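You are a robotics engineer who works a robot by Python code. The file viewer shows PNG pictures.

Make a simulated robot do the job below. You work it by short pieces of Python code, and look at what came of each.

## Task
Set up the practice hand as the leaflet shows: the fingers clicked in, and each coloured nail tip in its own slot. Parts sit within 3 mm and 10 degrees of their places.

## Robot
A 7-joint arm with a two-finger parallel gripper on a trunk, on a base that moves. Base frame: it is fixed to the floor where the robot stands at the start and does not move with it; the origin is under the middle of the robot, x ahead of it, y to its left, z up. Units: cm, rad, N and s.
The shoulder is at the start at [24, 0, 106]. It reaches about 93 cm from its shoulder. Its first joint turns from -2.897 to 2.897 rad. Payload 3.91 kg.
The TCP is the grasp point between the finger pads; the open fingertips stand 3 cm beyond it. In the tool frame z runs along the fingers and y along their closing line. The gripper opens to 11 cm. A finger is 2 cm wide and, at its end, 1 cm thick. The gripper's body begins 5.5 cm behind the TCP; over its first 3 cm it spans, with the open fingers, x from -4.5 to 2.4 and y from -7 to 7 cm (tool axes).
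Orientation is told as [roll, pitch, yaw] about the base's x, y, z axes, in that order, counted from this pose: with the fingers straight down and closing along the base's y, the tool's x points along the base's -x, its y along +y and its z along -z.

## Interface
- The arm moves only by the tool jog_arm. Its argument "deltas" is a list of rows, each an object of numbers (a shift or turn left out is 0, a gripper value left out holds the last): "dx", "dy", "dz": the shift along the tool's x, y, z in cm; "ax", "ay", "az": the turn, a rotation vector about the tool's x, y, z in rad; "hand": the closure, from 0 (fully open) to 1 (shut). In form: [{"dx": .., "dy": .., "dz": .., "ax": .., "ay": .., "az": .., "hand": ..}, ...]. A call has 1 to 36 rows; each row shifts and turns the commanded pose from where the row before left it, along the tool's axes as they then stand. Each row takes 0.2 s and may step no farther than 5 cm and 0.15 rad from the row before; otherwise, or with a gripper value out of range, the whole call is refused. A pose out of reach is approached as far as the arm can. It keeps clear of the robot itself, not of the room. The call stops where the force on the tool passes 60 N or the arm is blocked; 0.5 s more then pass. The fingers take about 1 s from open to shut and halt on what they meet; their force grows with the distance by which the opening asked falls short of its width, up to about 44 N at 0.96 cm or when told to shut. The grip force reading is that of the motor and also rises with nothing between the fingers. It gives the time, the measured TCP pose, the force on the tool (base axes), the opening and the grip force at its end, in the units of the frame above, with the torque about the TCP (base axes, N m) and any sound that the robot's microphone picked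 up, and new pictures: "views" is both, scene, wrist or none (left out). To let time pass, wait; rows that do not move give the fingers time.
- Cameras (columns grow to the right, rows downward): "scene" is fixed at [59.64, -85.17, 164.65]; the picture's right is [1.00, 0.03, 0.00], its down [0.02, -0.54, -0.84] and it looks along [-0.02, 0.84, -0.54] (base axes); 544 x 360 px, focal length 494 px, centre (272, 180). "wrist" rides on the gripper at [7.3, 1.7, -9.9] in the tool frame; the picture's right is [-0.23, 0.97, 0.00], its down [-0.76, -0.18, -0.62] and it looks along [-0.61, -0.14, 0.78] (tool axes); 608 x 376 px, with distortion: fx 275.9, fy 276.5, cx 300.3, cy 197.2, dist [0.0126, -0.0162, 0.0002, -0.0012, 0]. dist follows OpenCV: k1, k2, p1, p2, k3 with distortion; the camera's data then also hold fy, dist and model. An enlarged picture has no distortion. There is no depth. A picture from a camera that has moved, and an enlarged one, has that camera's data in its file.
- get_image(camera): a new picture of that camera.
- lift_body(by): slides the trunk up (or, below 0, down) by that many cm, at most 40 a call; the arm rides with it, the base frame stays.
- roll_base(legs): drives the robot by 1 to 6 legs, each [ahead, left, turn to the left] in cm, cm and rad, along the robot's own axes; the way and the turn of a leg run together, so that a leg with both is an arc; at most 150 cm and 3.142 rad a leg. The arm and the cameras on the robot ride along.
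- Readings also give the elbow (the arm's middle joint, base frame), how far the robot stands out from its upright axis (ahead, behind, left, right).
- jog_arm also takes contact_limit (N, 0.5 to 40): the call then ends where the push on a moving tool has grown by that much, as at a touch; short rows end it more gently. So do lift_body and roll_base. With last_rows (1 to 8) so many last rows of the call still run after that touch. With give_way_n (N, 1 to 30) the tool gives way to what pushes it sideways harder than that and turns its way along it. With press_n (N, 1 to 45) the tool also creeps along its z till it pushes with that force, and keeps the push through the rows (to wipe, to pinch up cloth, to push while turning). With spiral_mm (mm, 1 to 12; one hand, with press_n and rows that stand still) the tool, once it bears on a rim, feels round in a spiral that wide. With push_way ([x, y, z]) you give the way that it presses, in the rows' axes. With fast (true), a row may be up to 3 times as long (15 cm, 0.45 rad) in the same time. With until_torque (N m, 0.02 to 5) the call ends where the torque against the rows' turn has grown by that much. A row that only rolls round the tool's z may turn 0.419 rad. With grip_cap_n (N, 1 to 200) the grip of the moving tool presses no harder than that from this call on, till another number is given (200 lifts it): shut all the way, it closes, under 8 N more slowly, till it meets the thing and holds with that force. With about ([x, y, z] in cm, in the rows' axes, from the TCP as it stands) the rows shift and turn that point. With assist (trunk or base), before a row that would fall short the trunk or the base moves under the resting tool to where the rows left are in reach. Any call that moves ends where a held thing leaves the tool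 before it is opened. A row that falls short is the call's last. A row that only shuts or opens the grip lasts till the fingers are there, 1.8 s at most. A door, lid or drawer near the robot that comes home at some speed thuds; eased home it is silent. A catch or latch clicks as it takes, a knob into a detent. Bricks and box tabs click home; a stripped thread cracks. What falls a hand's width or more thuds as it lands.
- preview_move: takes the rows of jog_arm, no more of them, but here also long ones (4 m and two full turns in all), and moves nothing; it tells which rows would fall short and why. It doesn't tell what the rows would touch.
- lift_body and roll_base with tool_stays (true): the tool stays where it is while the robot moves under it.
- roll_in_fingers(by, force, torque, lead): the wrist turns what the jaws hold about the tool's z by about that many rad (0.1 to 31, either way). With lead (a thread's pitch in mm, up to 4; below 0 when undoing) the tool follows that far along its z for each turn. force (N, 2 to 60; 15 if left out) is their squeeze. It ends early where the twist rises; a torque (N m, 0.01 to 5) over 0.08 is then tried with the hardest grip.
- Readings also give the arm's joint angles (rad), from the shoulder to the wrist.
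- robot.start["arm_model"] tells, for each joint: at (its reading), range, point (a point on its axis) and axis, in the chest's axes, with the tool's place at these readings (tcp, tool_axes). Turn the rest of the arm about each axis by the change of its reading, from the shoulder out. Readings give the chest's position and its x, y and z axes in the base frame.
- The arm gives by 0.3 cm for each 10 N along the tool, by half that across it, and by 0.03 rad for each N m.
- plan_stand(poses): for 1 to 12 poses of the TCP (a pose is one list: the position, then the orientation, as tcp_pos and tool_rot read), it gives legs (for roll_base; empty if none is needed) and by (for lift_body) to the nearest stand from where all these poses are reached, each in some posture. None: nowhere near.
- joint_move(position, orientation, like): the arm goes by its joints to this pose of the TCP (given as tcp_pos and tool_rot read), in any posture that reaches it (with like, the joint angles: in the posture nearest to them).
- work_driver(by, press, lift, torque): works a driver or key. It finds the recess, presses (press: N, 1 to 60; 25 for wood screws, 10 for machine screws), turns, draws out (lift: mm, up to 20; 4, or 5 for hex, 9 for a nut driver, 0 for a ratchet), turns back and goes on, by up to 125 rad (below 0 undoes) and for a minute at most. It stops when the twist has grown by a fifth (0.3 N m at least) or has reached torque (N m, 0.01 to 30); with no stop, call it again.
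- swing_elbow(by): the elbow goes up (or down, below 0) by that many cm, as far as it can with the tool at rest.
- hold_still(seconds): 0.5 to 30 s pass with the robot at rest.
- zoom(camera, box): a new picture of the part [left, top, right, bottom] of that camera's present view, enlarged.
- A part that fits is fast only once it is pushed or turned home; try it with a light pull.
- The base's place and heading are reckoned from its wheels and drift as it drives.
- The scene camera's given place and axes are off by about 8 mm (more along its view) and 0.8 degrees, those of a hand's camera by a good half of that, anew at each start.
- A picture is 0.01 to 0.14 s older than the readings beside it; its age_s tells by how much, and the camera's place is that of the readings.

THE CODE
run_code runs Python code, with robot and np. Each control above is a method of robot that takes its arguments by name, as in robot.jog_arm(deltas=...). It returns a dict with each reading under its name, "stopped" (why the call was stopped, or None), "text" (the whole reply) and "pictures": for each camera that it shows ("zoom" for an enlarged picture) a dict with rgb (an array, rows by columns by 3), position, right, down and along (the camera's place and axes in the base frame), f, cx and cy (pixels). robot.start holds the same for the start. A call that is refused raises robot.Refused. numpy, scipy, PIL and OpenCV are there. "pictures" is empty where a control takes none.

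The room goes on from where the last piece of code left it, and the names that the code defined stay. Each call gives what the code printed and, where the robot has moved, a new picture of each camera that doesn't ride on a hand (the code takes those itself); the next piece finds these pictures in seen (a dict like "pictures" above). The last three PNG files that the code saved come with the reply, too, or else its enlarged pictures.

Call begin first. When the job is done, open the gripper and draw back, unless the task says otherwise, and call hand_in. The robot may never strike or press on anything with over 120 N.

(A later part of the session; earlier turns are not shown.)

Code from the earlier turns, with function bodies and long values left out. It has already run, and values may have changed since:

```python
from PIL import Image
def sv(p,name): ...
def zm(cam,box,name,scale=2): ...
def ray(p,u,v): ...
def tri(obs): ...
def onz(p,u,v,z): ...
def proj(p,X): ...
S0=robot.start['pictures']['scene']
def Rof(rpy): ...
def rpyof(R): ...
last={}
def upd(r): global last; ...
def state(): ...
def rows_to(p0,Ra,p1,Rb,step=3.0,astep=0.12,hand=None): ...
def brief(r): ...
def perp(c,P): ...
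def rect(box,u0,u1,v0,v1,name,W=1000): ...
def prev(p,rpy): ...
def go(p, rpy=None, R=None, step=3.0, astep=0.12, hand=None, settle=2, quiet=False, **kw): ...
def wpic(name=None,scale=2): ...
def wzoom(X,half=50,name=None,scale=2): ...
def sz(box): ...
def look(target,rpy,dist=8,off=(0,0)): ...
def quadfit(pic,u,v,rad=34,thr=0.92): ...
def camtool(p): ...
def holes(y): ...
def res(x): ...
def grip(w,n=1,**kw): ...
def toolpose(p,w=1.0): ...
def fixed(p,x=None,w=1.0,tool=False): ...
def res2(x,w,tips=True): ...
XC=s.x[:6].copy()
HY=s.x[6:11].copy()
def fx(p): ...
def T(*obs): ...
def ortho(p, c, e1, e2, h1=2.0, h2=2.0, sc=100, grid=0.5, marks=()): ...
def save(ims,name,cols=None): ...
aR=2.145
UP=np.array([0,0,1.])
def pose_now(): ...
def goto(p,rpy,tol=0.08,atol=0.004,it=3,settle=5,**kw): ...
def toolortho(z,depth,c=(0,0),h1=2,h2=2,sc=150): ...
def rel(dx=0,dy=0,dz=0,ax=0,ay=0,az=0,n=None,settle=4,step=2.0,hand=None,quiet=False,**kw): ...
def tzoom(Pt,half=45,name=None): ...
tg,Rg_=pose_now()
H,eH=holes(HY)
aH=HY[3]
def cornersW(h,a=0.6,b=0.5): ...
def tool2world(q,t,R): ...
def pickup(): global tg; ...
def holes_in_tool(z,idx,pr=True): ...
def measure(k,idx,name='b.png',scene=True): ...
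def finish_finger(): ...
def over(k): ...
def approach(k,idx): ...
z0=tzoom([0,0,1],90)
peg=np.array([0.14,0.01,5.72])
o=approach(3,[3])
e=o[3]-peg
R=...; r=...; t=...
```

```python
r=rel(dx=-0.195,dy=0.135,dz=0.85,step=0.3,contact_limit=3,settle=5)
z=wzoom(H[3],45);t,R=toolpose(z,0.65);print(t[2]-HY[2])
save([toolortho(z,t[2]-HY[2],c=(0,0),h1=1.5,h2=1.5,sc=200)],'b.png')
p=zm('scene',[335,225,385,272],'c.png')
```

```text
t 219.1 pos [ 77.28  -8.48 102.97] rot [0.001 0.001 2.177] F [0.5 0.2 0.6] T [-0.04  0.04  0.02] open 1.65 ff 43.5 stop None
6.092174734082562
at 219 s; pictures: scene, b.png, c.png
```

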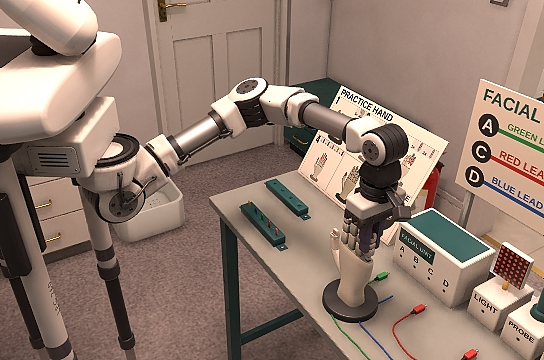

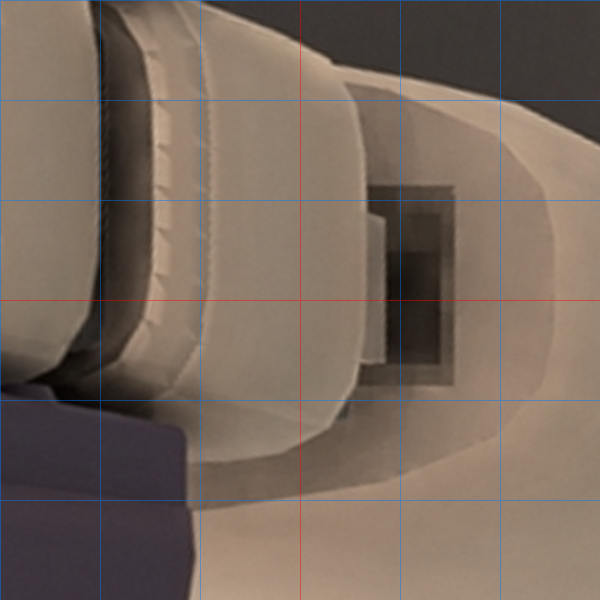

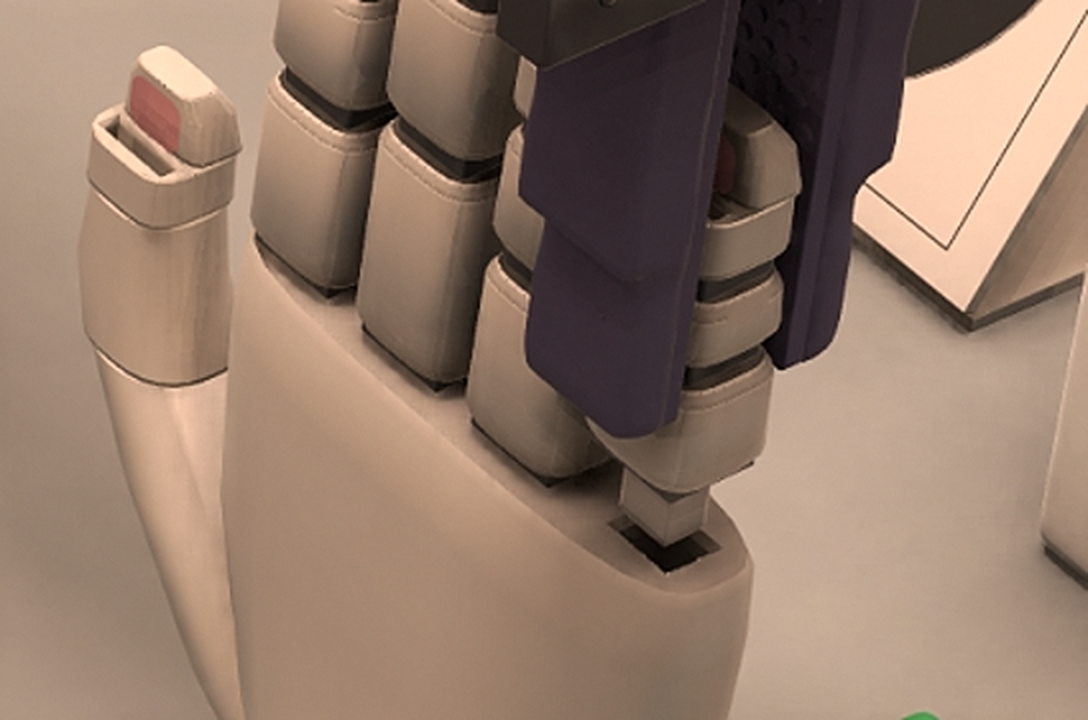

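```python
r=rel(dx=0.02,dy=-0.07,n=1,settle=3,contact_limit=4)
r=rel(dz=1.9,step=0.15,contact_limit=5,settle=3)
p=zm('scene',[335,225,385,272],'c.png')
```

```text
t 220.1 pos [ 77.28  -8.48 102.97] rot [0.001 0.001 2.177] F [-0.6 -0.2  0.1] T [ 0.01  0.01 -0.02] open 1.65 ff 44.0 stop None
t 223.2 pos [ 77.22  -8.49 101.59] rot [0.001 0.001 2.177] F [-0.1  1.4  0.2] T [-0.03  0.01 -0.01] open 1.65 ff 44.3 stop stopped in row 13: the force on the tool changed by as much as was asked; the commanded pose now lies on the row's line, as far along as the tool got
['heard: snap']
at 223 s; pictures: scene, c.png
```

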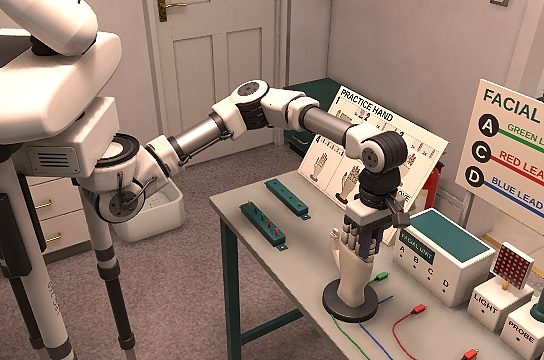

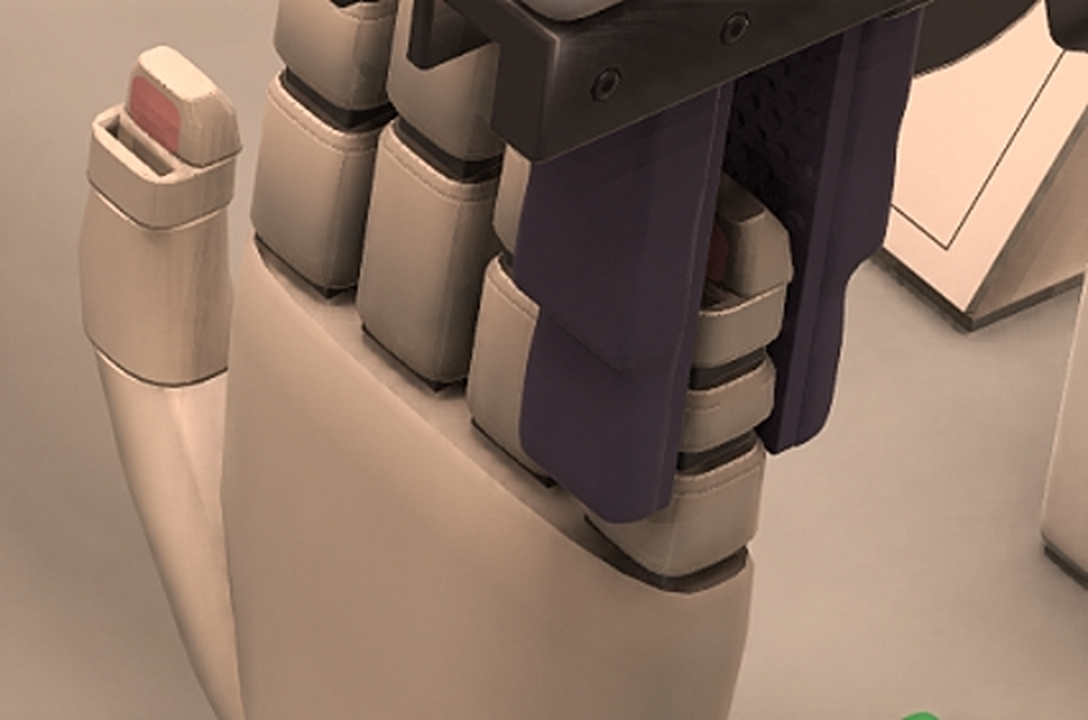

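```python
nH=np.array([-eH[1],eH[0],0])
if finish_finger():
    hv=[]
    Cc=H[0]+[0,0,6]
    for rpy,p_ in [([0,0,aH],[*(H[1]+0.5*nH)[:2],112]),([0,0,aH-0.8],[*(H[0]-0.5*eH+1*nH)[:2],112]),([0,0,aH-1.57],[*(H[0]-0.5*eH+2.0*nH)[:2],112])]:
        r=go(p_,rpy,settle=6,hand=0)
        hv.append(wzoom(H[1]+0.5*eH+[0,0,5],100,'abc'[len(hv)]+'.png'))
```

```text
t 224.7 pos [ 77.22  -8.49 101.59] rot [0.001 0.001 2.177] F [0.1 0.3 0. ] T [ 0.01 -0.01  0.03] open 1.68 ff 43.9 stop stopped in row 5: the force on the tool changed by as much as was asked; the commanded pose now lies on the row's line, as far along as the tool got
pull moved 0.0
t 225.8 pos [ 77.22  -8.49 101.59] rot [0.001 0.001 2.177] F [ 0.1 -0.4  0. ] T [-0.03  0.02  0.02] open 4.47 ff 0.1 stop None
t 230.8 pos [ 77.23  -8.58 111.63] rot [0.001 0.001 2.177] F [0.6 0.1 0.2] T [0.03 0.   0.03] open 4.47 ff 0.0 stop None
t 232.5 pos [ 74.47  -5.23 112.05] rot [-0.003 -0.004  2.172] F [ 0.5  0.7 -0.4] T [0.   0.02 0.02] open 11.01 ff 0.1 stop None
t 235.2 pos [ 72.81  -4.06 111.83] rot [ 0.001 -0.005  1.374] F [-0.1 -0.5  0.8] T [-0.02 -0.02  0.02] open 11.01 ff 0.0 stop None
t 237.9 pos [ 72.15  -4.33 111.93] rot [0.002 0.006 0.606] F [ 0.4 -0.1 -0.7] T [0.02 0.   0.01] open 11.01 ff 0.0 stop None
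at 238 s; pictures: scene, a.png, b.png, c.png
```

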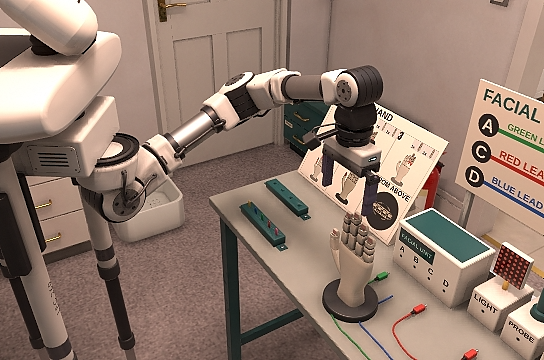

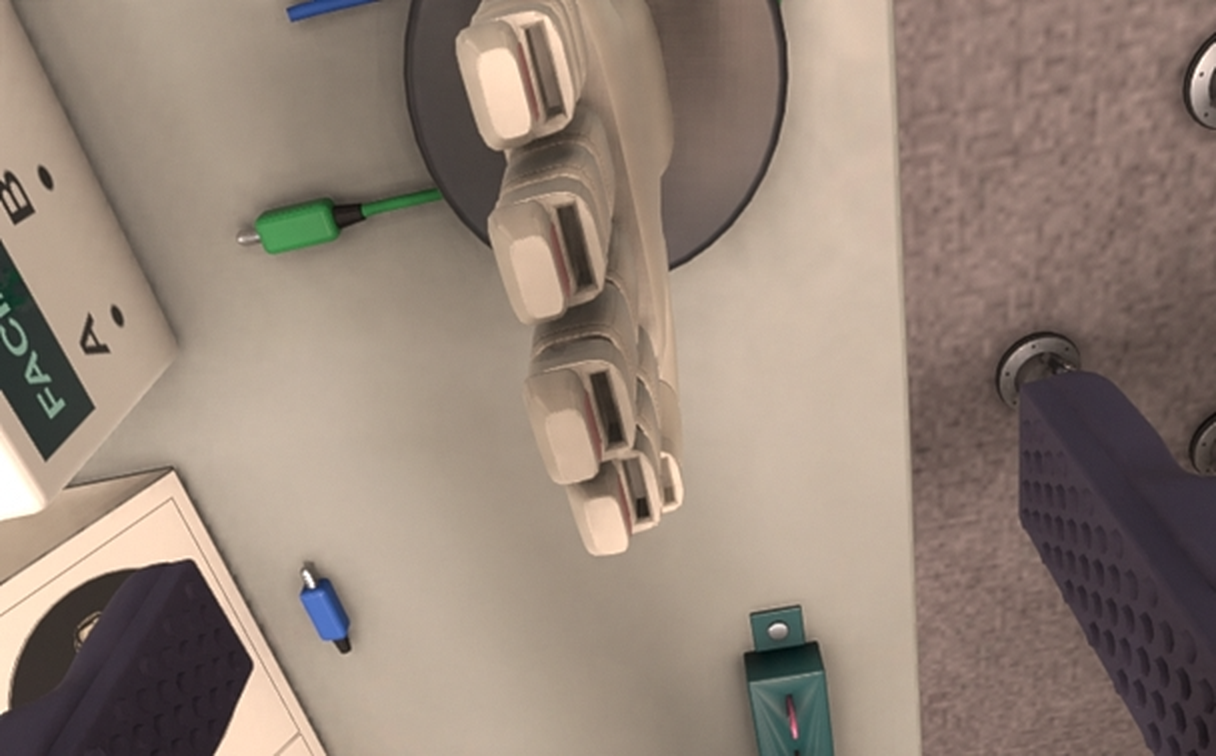

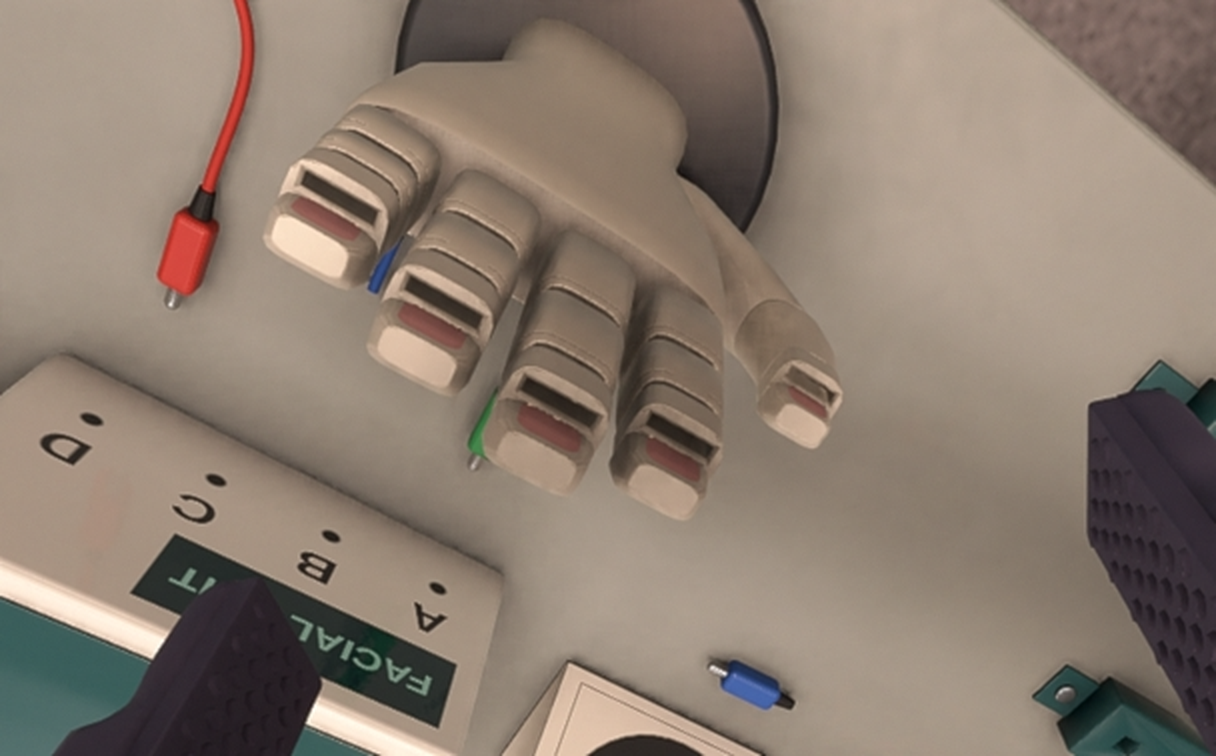

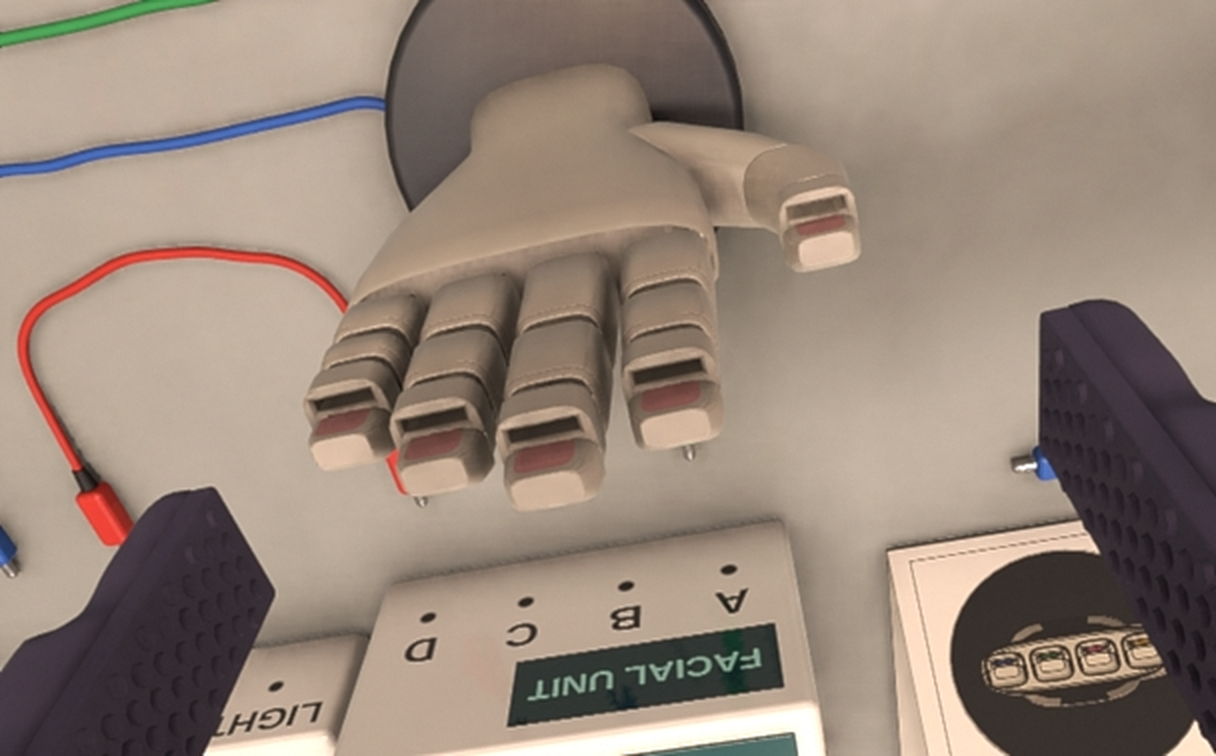

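```python
G=[fx(p) for p in hv]
pts=dict(little=[(545,68),(340,197),(343,402)],ring=[(576,247),(443,302),(435,421)],middle=[(607,408),(560,402),(543,429)],index=[(637,490),(681,433),(669,371)],thumb=[(671,480),(811,383),(816,207)])
SL={}
for k,v in pts.items():
    X,e=T(*[(g,*uv) for g,uv in zip(G,v)]);SL[k]=X;print(k,X,e,'along',(X-H[0])@eH,'front',(X-H[0])@nH)
ims=[ortho(G[j],SL[k],-eH,-nH,1.3,1.3) for j in range(3) for k in ('thumb','index','middle','ring','little')]
save(ims,'a.png',5)
# tip rack from the scene
for uv in [(249,206),(253,213),(259,221),(265,229),(271,237)]: print(onz(S0,*uv,83.5))
```

```text
little [ 76.951  -9.016 101.515] [0.042, 0.039, 0.056] along -6.9471847112701655 front 0.5501557841847509
ring [ 75.643  -7.086 103.314] [0.013, 0.028, 0.037] along -4.615970585956988 front 0.5280213088634134
middle [ 74.334  -5.183 104.594] [0.007, 0.013, 0.007] along -2.3062241676483426 front 0.521624841793135
index [ 73.008  -3.263 103.291] [0.022, 0.046, 0.026] along 0.02790133598930846 front 0.5197334338648516
thumb [70.891 -0.358 96.591] [0.055, 0.026, 0.052] along 3.621064002617413 front 0.607621340135947
[50.056 26.377 83.5  ]
[51.369 23.16  83.5  ]
[53.189 19.646 83.5  ]
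[54.93  16.285 83.5  ]
[56.597 13.066 83.5  ]
at 238 s; pictures: a.png
```

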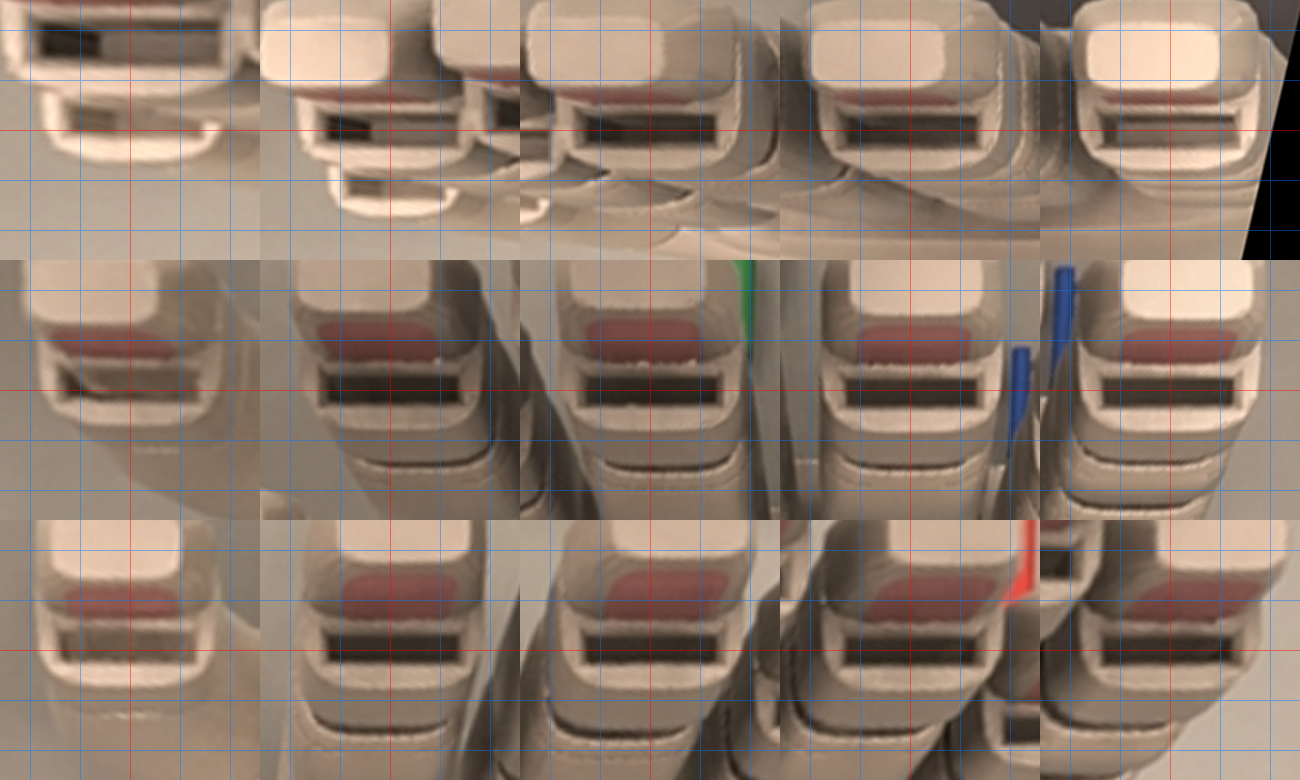

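```python
TC=np.array([53.5,20.0,84.5])
r=go([58,16,112],[0,0,aR-1.57],settle=1)
tv=[]
for rpy,p_ in [([0,0,aR-1.57],[52.5,19.3,95]),([0,0,aR-0.8],[54,19.3,96]),([0,0,aR],[55,18,97])]:
    r=go(p_,rpy,settle=6)
    if r['stopped']:break
    tv.append(wzoom(TC,100,'abc'[len(tv)]+'.png'))
print(r['text'])
```

```text
t 240.4 pos [ 58.08  16.   112.18] rot [-0.004  0.001  0.579] F [-0.3  0.   1. ] T [-0.02  0.02  0.02] open 11.01 ff 0.1 stop None
t 243.0 pos [52.4  19.07 94.92] rot [-0.003  0.001  0.572] F [-0.8  0.2  0.5] T [-0.01  0.    0.01] open 11.01 ff 0.0 stop None
t 245.7 pos [53.99 19.38 95.92] rot [ 0.002 -0.005  1.343] F [ 0.  -0.3 -0.3] T [ 0.01 -0.02  0.  ] open 11.01 ff 0.1 stop None
t 248.4 pos [55.09 18.06 97.  ] rot [-0.002  0.001  2.14 ] F [-0.3 -0.5  0.1] T [ 0.02 -0.02 -0.02] open 11.01 ff 0.0 stop None
t: 248.4
tcp_pos: [55.09, 18.06, 97.0]
tool_rot: [-0.002, 0.001, 2.14]
wrist_force: [-0.3, -0.5, 0.1]
mean force: [0.45, -0.09, 0.06]
torque: [0.02, -0.02, -0.02]
opening: 11.01
finger_force: 0.0
joint angles: [-1.71, 1.887, 1.368, 2.239, 1.201, 1.529, 0.447]
elbow: [22.65, 34.0, 117.84]
joints allow a turn about the tool's z of: [2.618, -0.524]
trunk travel left (down, up): [-57.5, 10.7]
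robot x, y, heading: [-0.14, 0.31, 0.001]
stands out: [61.6, 34.0, 41.8, 34.0]
chest position: [13.88, 0.05, 105.95]
chest axes: [[1.0, 0.0, 0.0], [0.0, 1.0, 0.0], [0.0, 0.0, 1.0]]
at 248 s; pictures: scene, a.png, b.png, c.png
```

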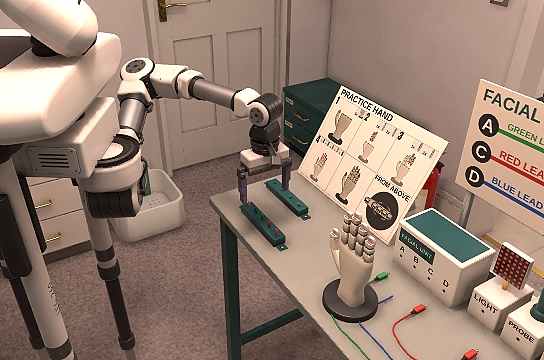

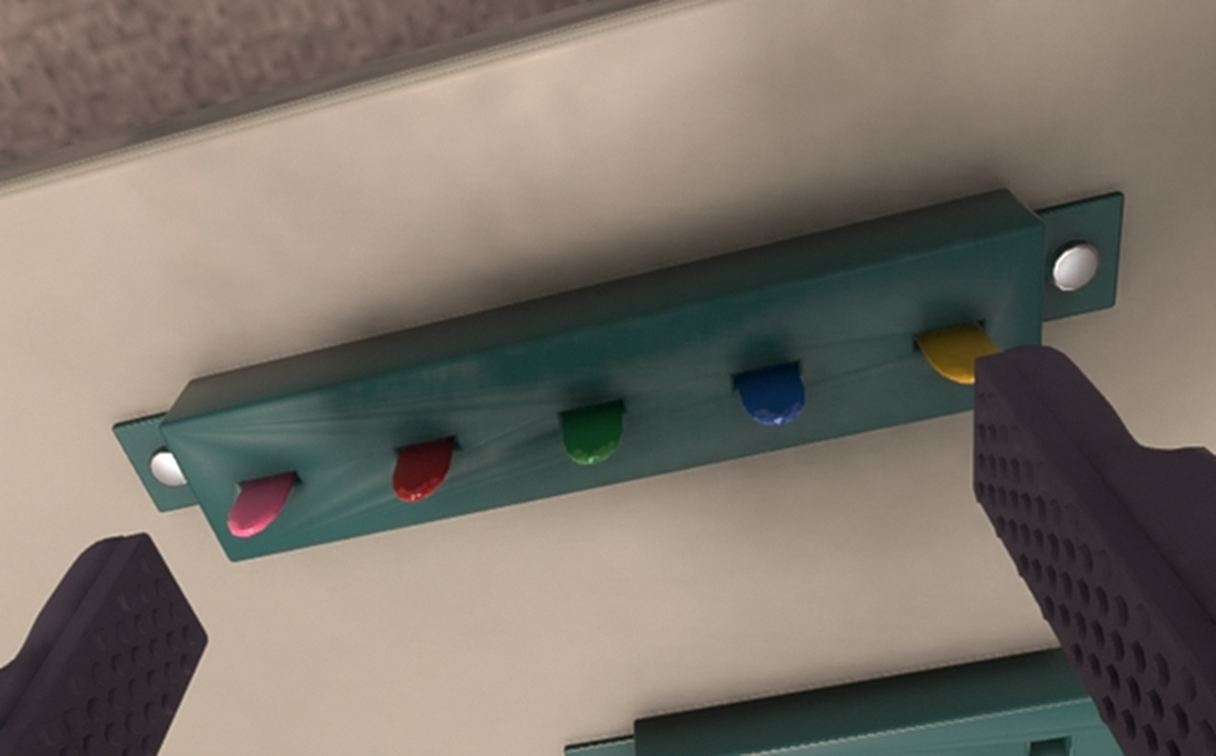

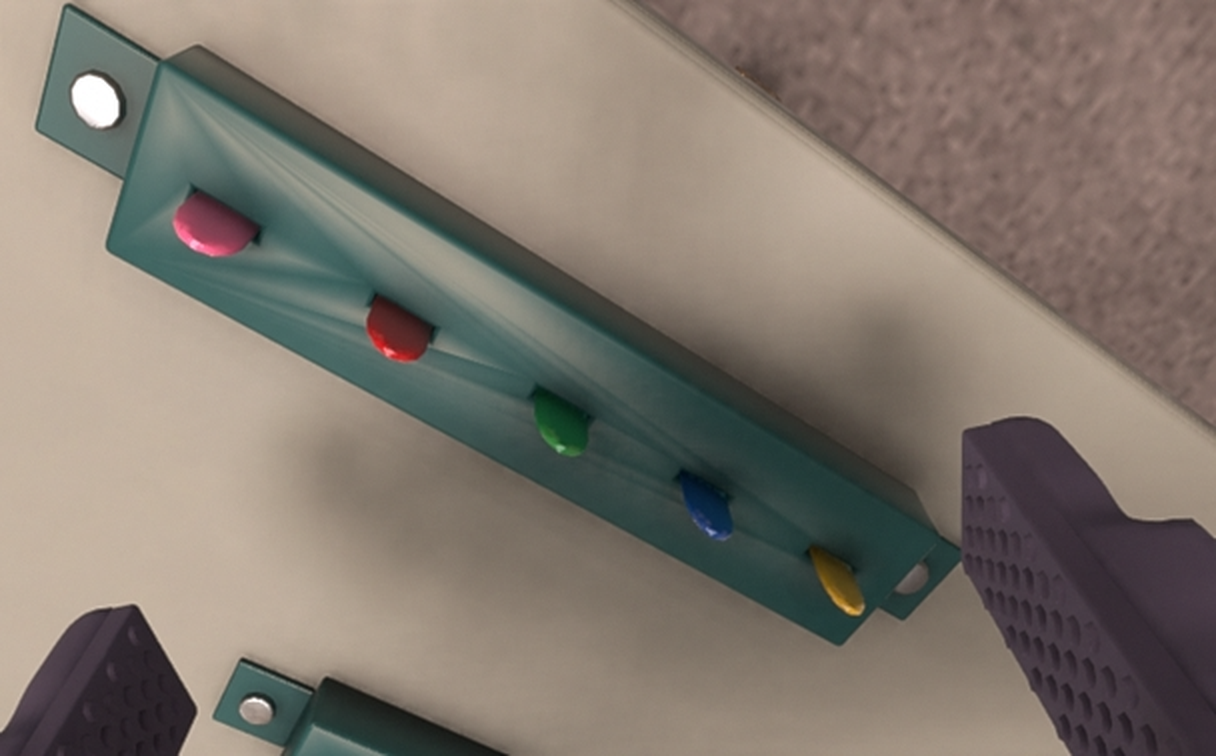

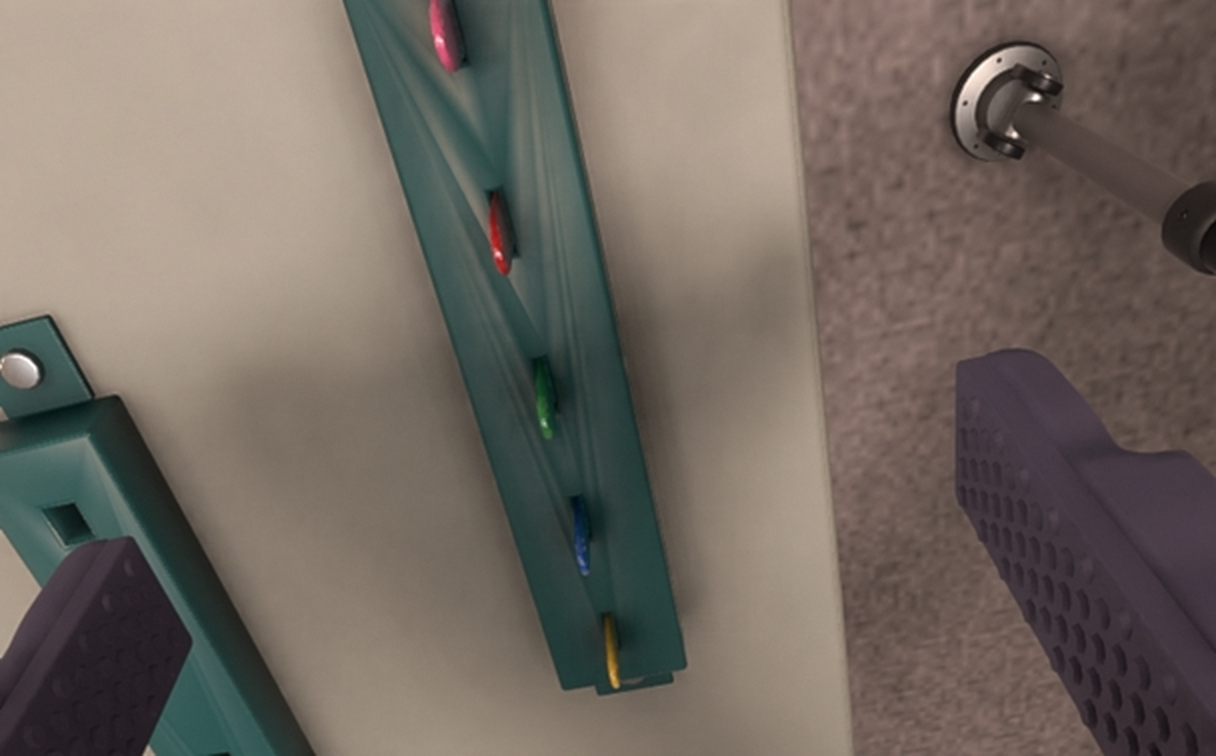

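```python
K=[fx(p) for p in tv]
c1=T((K[0],161,424),(K[1],160,64));print('near front',c1)
c2=T((K[0],232,561),(K[1],105,247));print('near back',c2)
c3=T((K[0],1044,224),(K[1],940,535),(K[2],687,667));print('far front',c3)
c4=T((K[1],839,646),(K[2],561,689));print('far back',c4)
d=c3[0]-c1[0];aT=np.arctan2(d[1],d[0]);print(aT,np.linalg.norm(d));d=c4[0]-c2[0];print(np.arctan2(d[1],d[0]))
for k,v in dict(pink=[(243,533),(200,247),(447,50)],red=[(413,498),(393,358),(502,266)],green=[(590,462),(570,455),(547,433)],blue=[(777,423),(721,539),(585,572)]).items():
    print(k,T(*[(g,*uv) for g,uv in zip(K,v)]))
eT=np.array([np.cos(aT),np.sin(aT),0]);nT=np.array([-eT[1],eT[0],0])
mT=(c1[0]+c2[0]+c3[0]+c4[0])/4;print(mT)
save([ortho(K[j],mT,-eT,-nT,10,2.2,70) for j in range(3)],'a.png',1)
save([ortho(K[j],mT+[0,0,1],-eT,UP,10,2.2,70) for j in range(2)],'b.png',1)
```

```text
near front (array([57.832, 11.892, 83.936]), [0.053, 0.053])
near back (array([60.679, 13.801, 84.162]), [0.013, 0.013])
far front (array([47.919, 26.993, 84.204]), [0.046, 0.062, 0.102])
far back (array([50.867, 29.232, 83.884]), [0.061, 0.061])
2.151676702967429 18.06552452777099
2.1371298317944163
pink (array([58.056, 14.387, 86.627]), [0.108, 0.004, 0.112])
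red (array([56.14 , 17.406, 86.641]), [0.135, 0.015, 0.144])
green (array([54.192, 20.402, 86.637]), [0.145, 0.093, 0.131])
blue (array([52.249, 23.362, 86.677]), [0.145, 0.088, 0.143])
[54.324 20.48  84.047]
at 248 s; pictures: a.png, b.png
```

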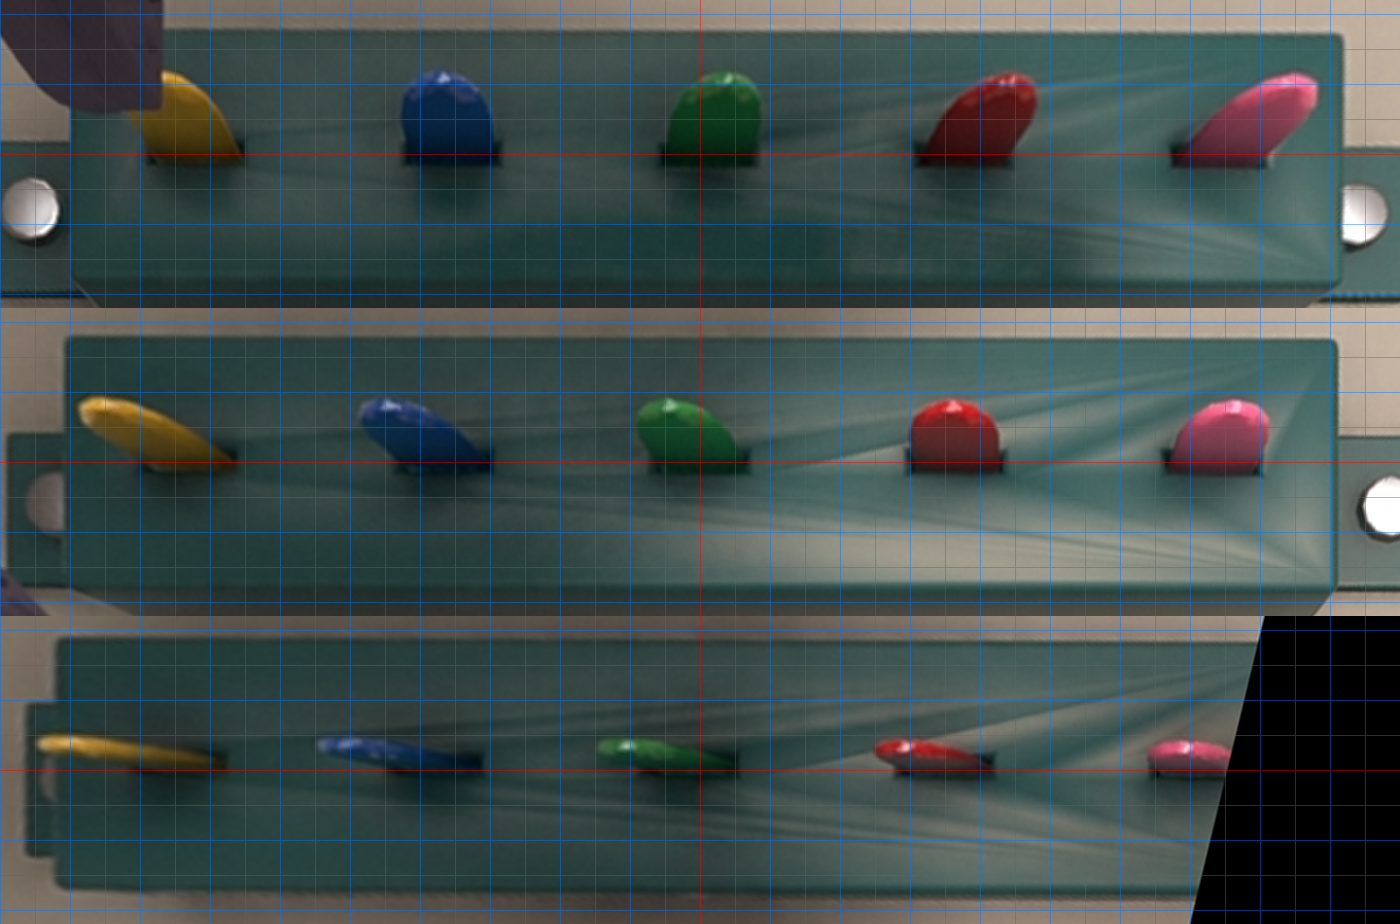

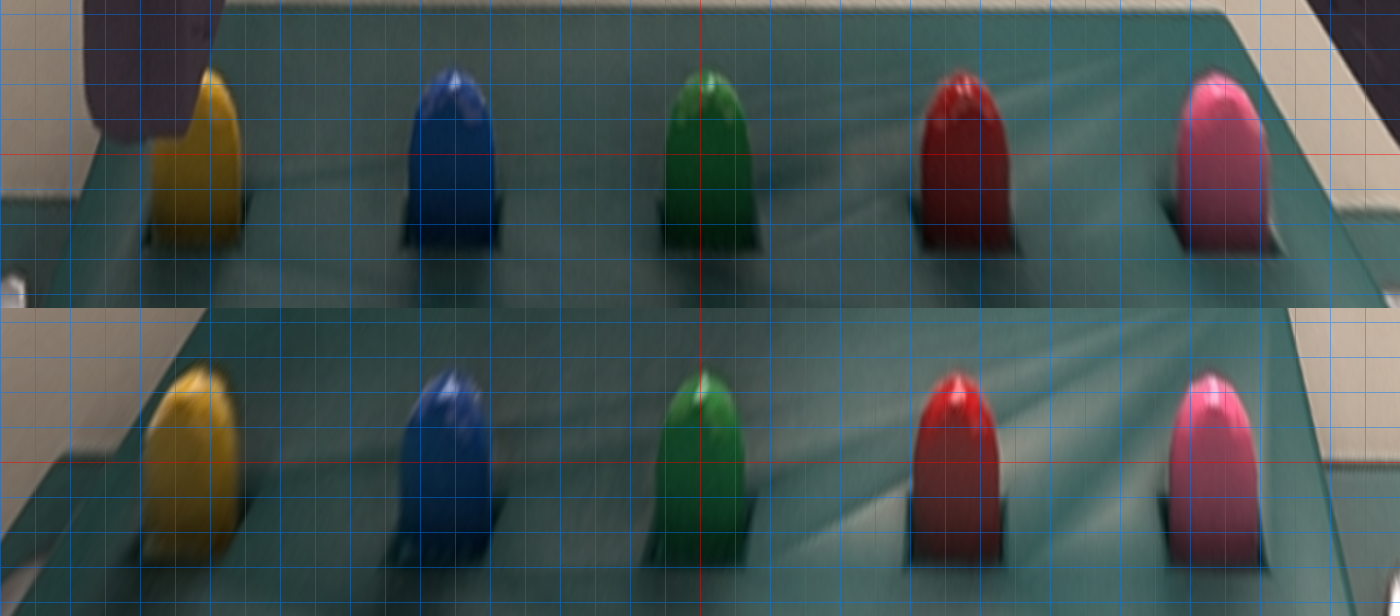

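```python
for k,v in dict(little=[(503,95),(308,249),(345,450)],ring=[(538,276),(417,360),(440,475)],middle=[(573,443),(535,462),(548,491)],index=[(603,523),(663,490),(677,427)]).items():
    X,e=T(*[(g,*uv) for g,uv in zip(G,v)]);print(k,X,e,X[2]-SL[k][2]-0.1)
aT=2.145;eT=np.array([np.cos(aT),np.sin(aT),0]);nT=np.array([-eT[1],eT[0],0])
TP={k:mT+eT*(3.63*i-0.02)-nT*0.04 for k,i in dict(pink=-2,red=-1,green=0,blue=1,yellow=2).items()}
def overtip(k):
    p_=last['tcp_pos']
    r=go([*TP[k][:2],max(p_[2],95)],[0,0,aT],settle=1,hand=1-2.0/11,quiet=True)
    r=go([*TP[k][:2],93],[0,0,aT],settle=3,quiet=True)
    r=go([*TP[k][:2],90.3],[0,0,aT],settle=5,step=0.5)
    z=wzoom(TP[k]+[0,0,1],32)
    t,R=toolpose(z,0.65);print(t,R.T@(TP[k]-t))
    save([toolortho(z,t[2]-84.05,h1=1.5,h2=1,sc=200),toolortho(z,t[2]-86.0,h1=1.5,h2=1,sc=200)],'c.png')
    return z
z=overtip('red')
im=Image.fromarray(np.asarray(z['rgb']).astype(np.uint8));im.resize((im.width*2,im.height*2),Image.LANCZOS).save('a.png')
```

```text
little [ 77.46   -8.638 102.567] [0.02, 0.041, 0.029] 0.9525717233252579
ring [ 76.144  -6.709 104.336] [0.057, 0.037, 0.045] 0.9214393484168909
middle [ 74.825  -4.866 105.739] [0.045, 0.012, 0.035] 1.0455608352529508
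index [ 73.549  -2.877 104.296] [0.006, 0.012, 0.007] 0.9054842492265124
t 252.9 pos [56.32 17.51 90.28] rot [-0.001  0.005  2.146] F [-0.3  0.8 -0.3] T [-0.01 -0.04  0.02] open 2.0 ff 0.1 stop None
[56.382 17.56  90.259] [0.044 0.103 6.213]
at 253 s; pictures: scene, c.png, a.png
```

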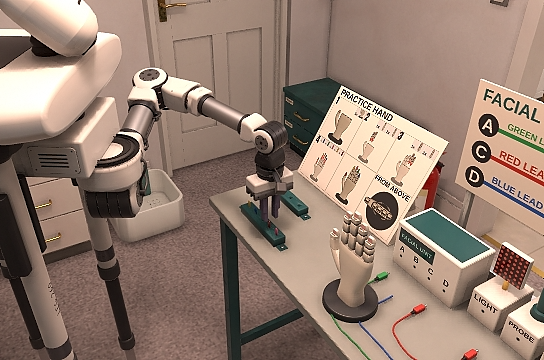

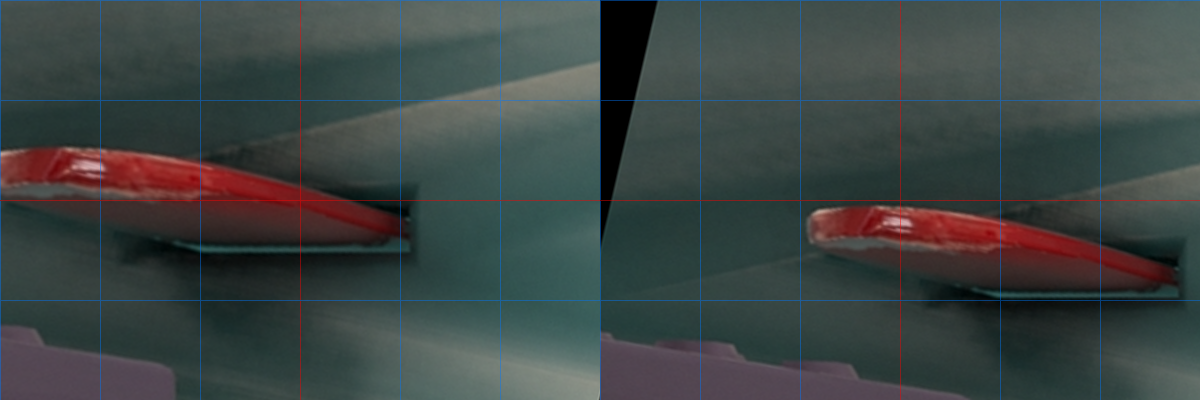

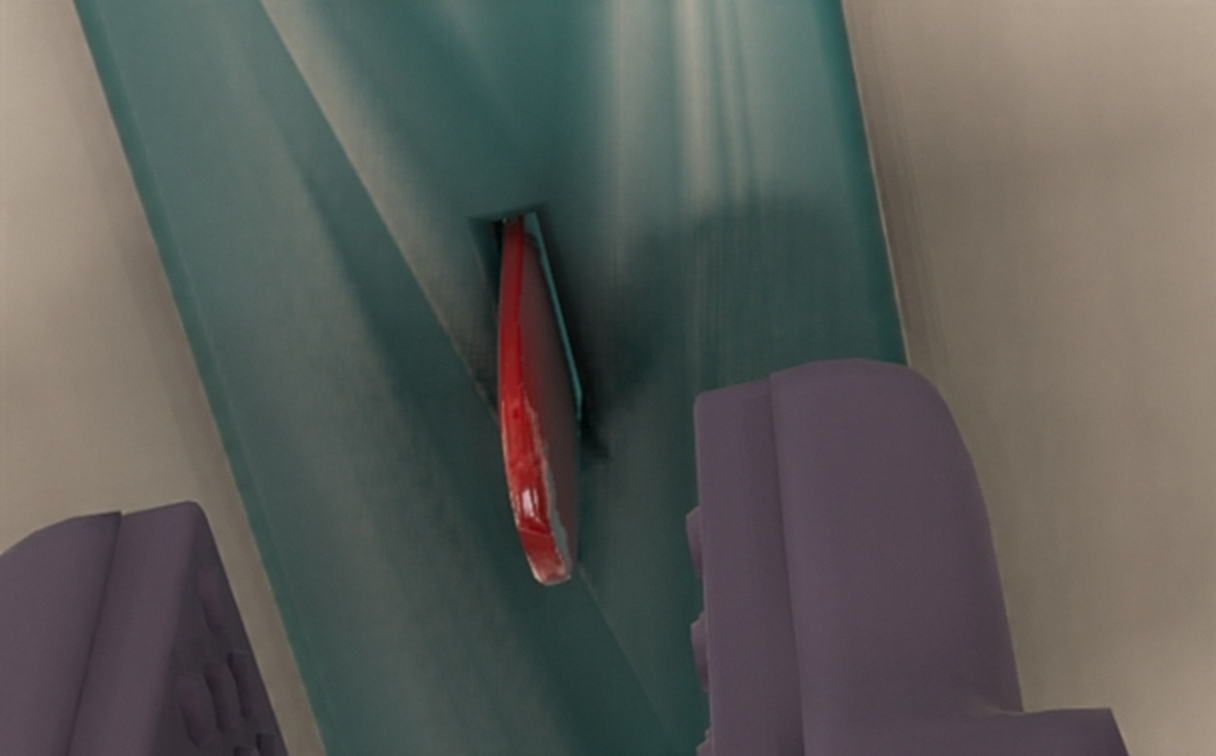

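```python
r=rel(dx=-0.08,dy=0.11,dz=2.35,step=0.4,contact_limit=4,settle=5)
z=tzoom([0,0,3],32,'a.png')
t,R=toolpose(z,0.65);print(t,R.T@(TP['red']-t))
save([toolortho(z,t[2]-84.05,h1=1.5,h2=1,sc=200),toolortho(z,t[2]-86.0,h1=1.5,h2=1,sc=200)],'b.png')
p=zm('scene',[240,200,295,245],'c.png')
```

```text
t 255.3 pos [56.2  17.52 87.97] rot [-0.001  0.005  2.146] F [ 1.  -0.1  0.2] T [-0.01  0.   -0.02] open 2.0 ff 0.0 stop None
[56.25  17.456 87.924] [ 0.053 -0.064  3.878]
at 255 s; pictures: scene, a.png, b.png, c.png
```

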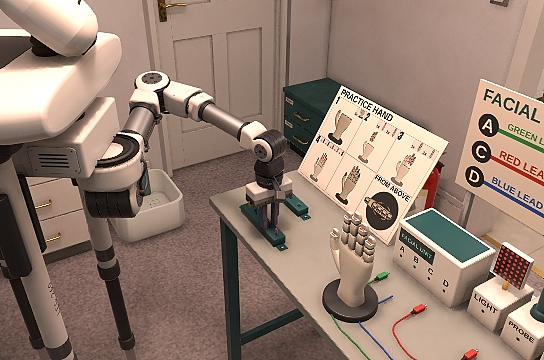

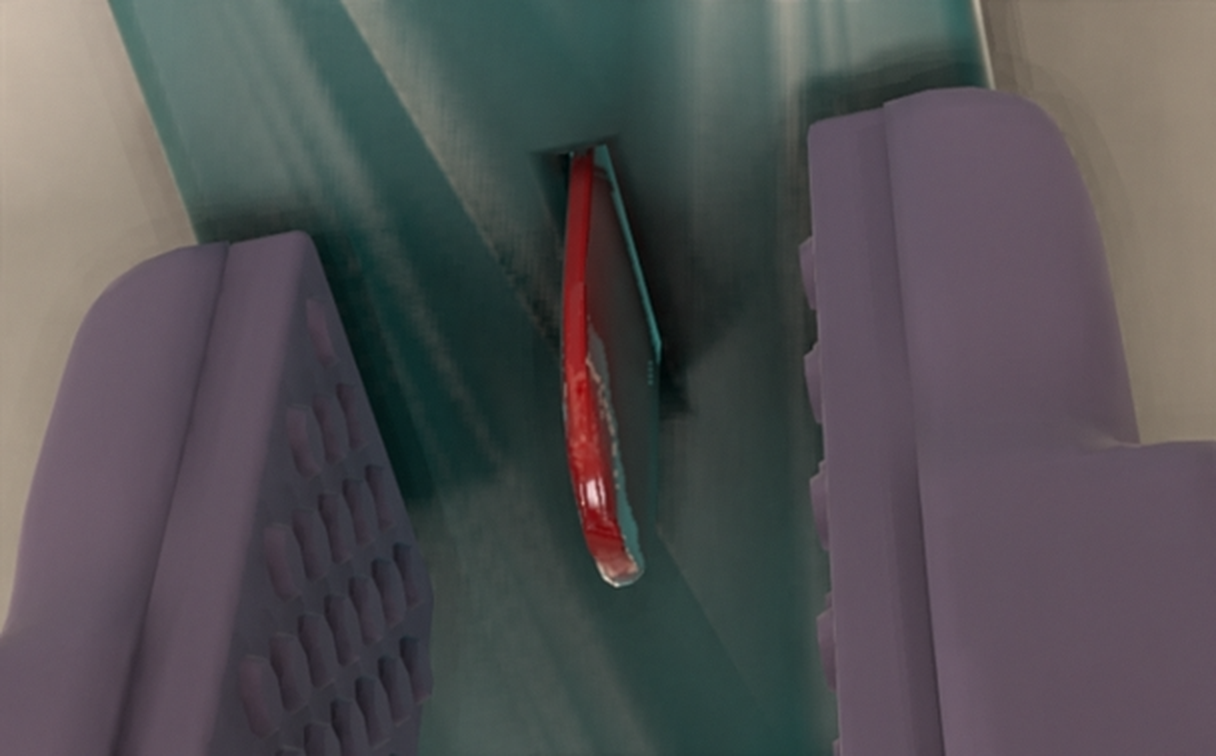

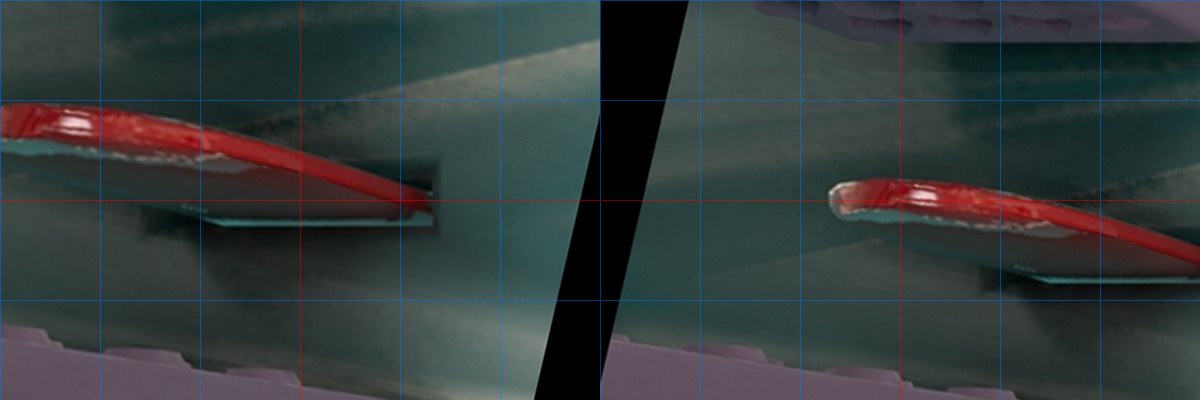

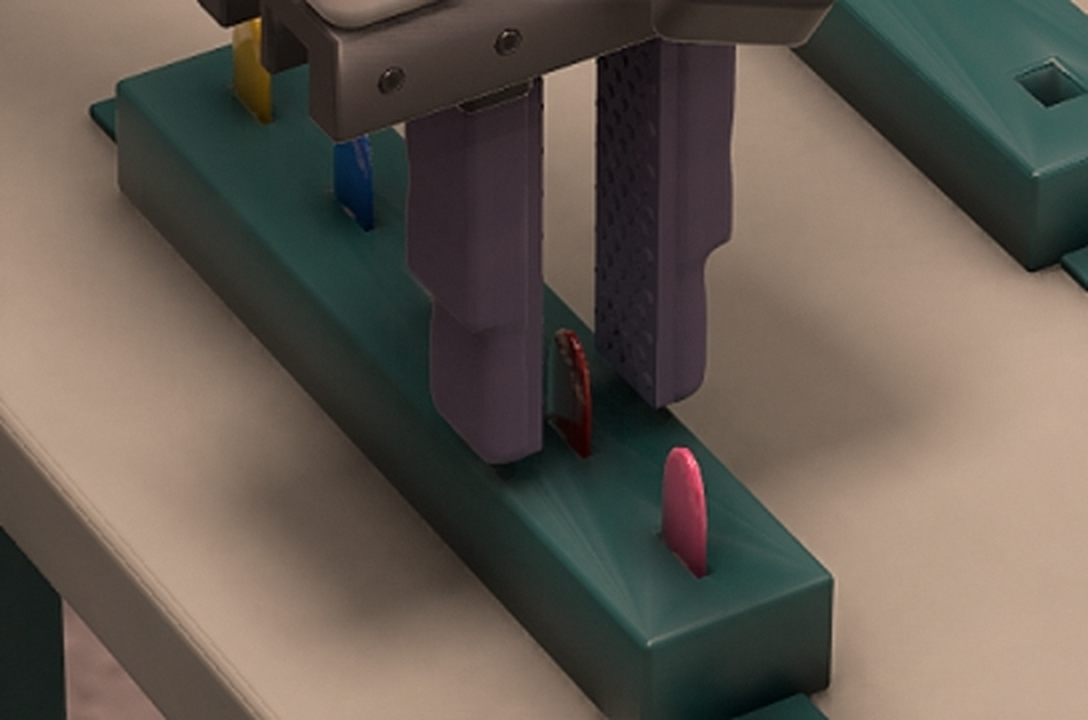

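```python
def picktip():
    global tg
    r=upd(robot.jog_arm(deltas=[{'hand':1-0.7/11}]+[{}]*1,grip_cap_n=30));
    r=upd(robot.jog_arm(deltas=[{'hand':1.0}]+[{}]*4,grip_cap_n=30));brief(r);print(r['mean force'])
    tg,Rg_=pose_now();print(tg,rpyof(Rg_))
    r=rel(dz=-2.4,step=0.3,contact_limit=10)
    return r
r=picktip()
zp=tzoom([0,0,4],31,'a.png')
p=zm('scene',[240,195,295,240],'c.png');ps=p
save([ortho(fixed(zp,XC,tool=True),[0,0,4],[1,0,0],[0,0,-1],1.5,2,150)],'b.png')
```

```text
t 257.9 pos [56.2  17.52 87.97] rot [-0.001  0.005  2.146] F [-0.1  0.6  0. ] T [0.01 0.01 0.01] open 0.01 ff 44.1 stop None
[-0.11, 0.05, -0.08]
[56.245 17.46  87.928] [-0.     0.003  2.147]
t 260.5 pos [56.24 17.6  90.3 ] rot [-0.001  0.005  2.146] F [-0.7 -0.4 -0.5] T [-0.01 -0.04 -0.01] open 0.01 ff 44.3 stop None
at 261 s; pictures: scene, a.png, c.png, b.png
```

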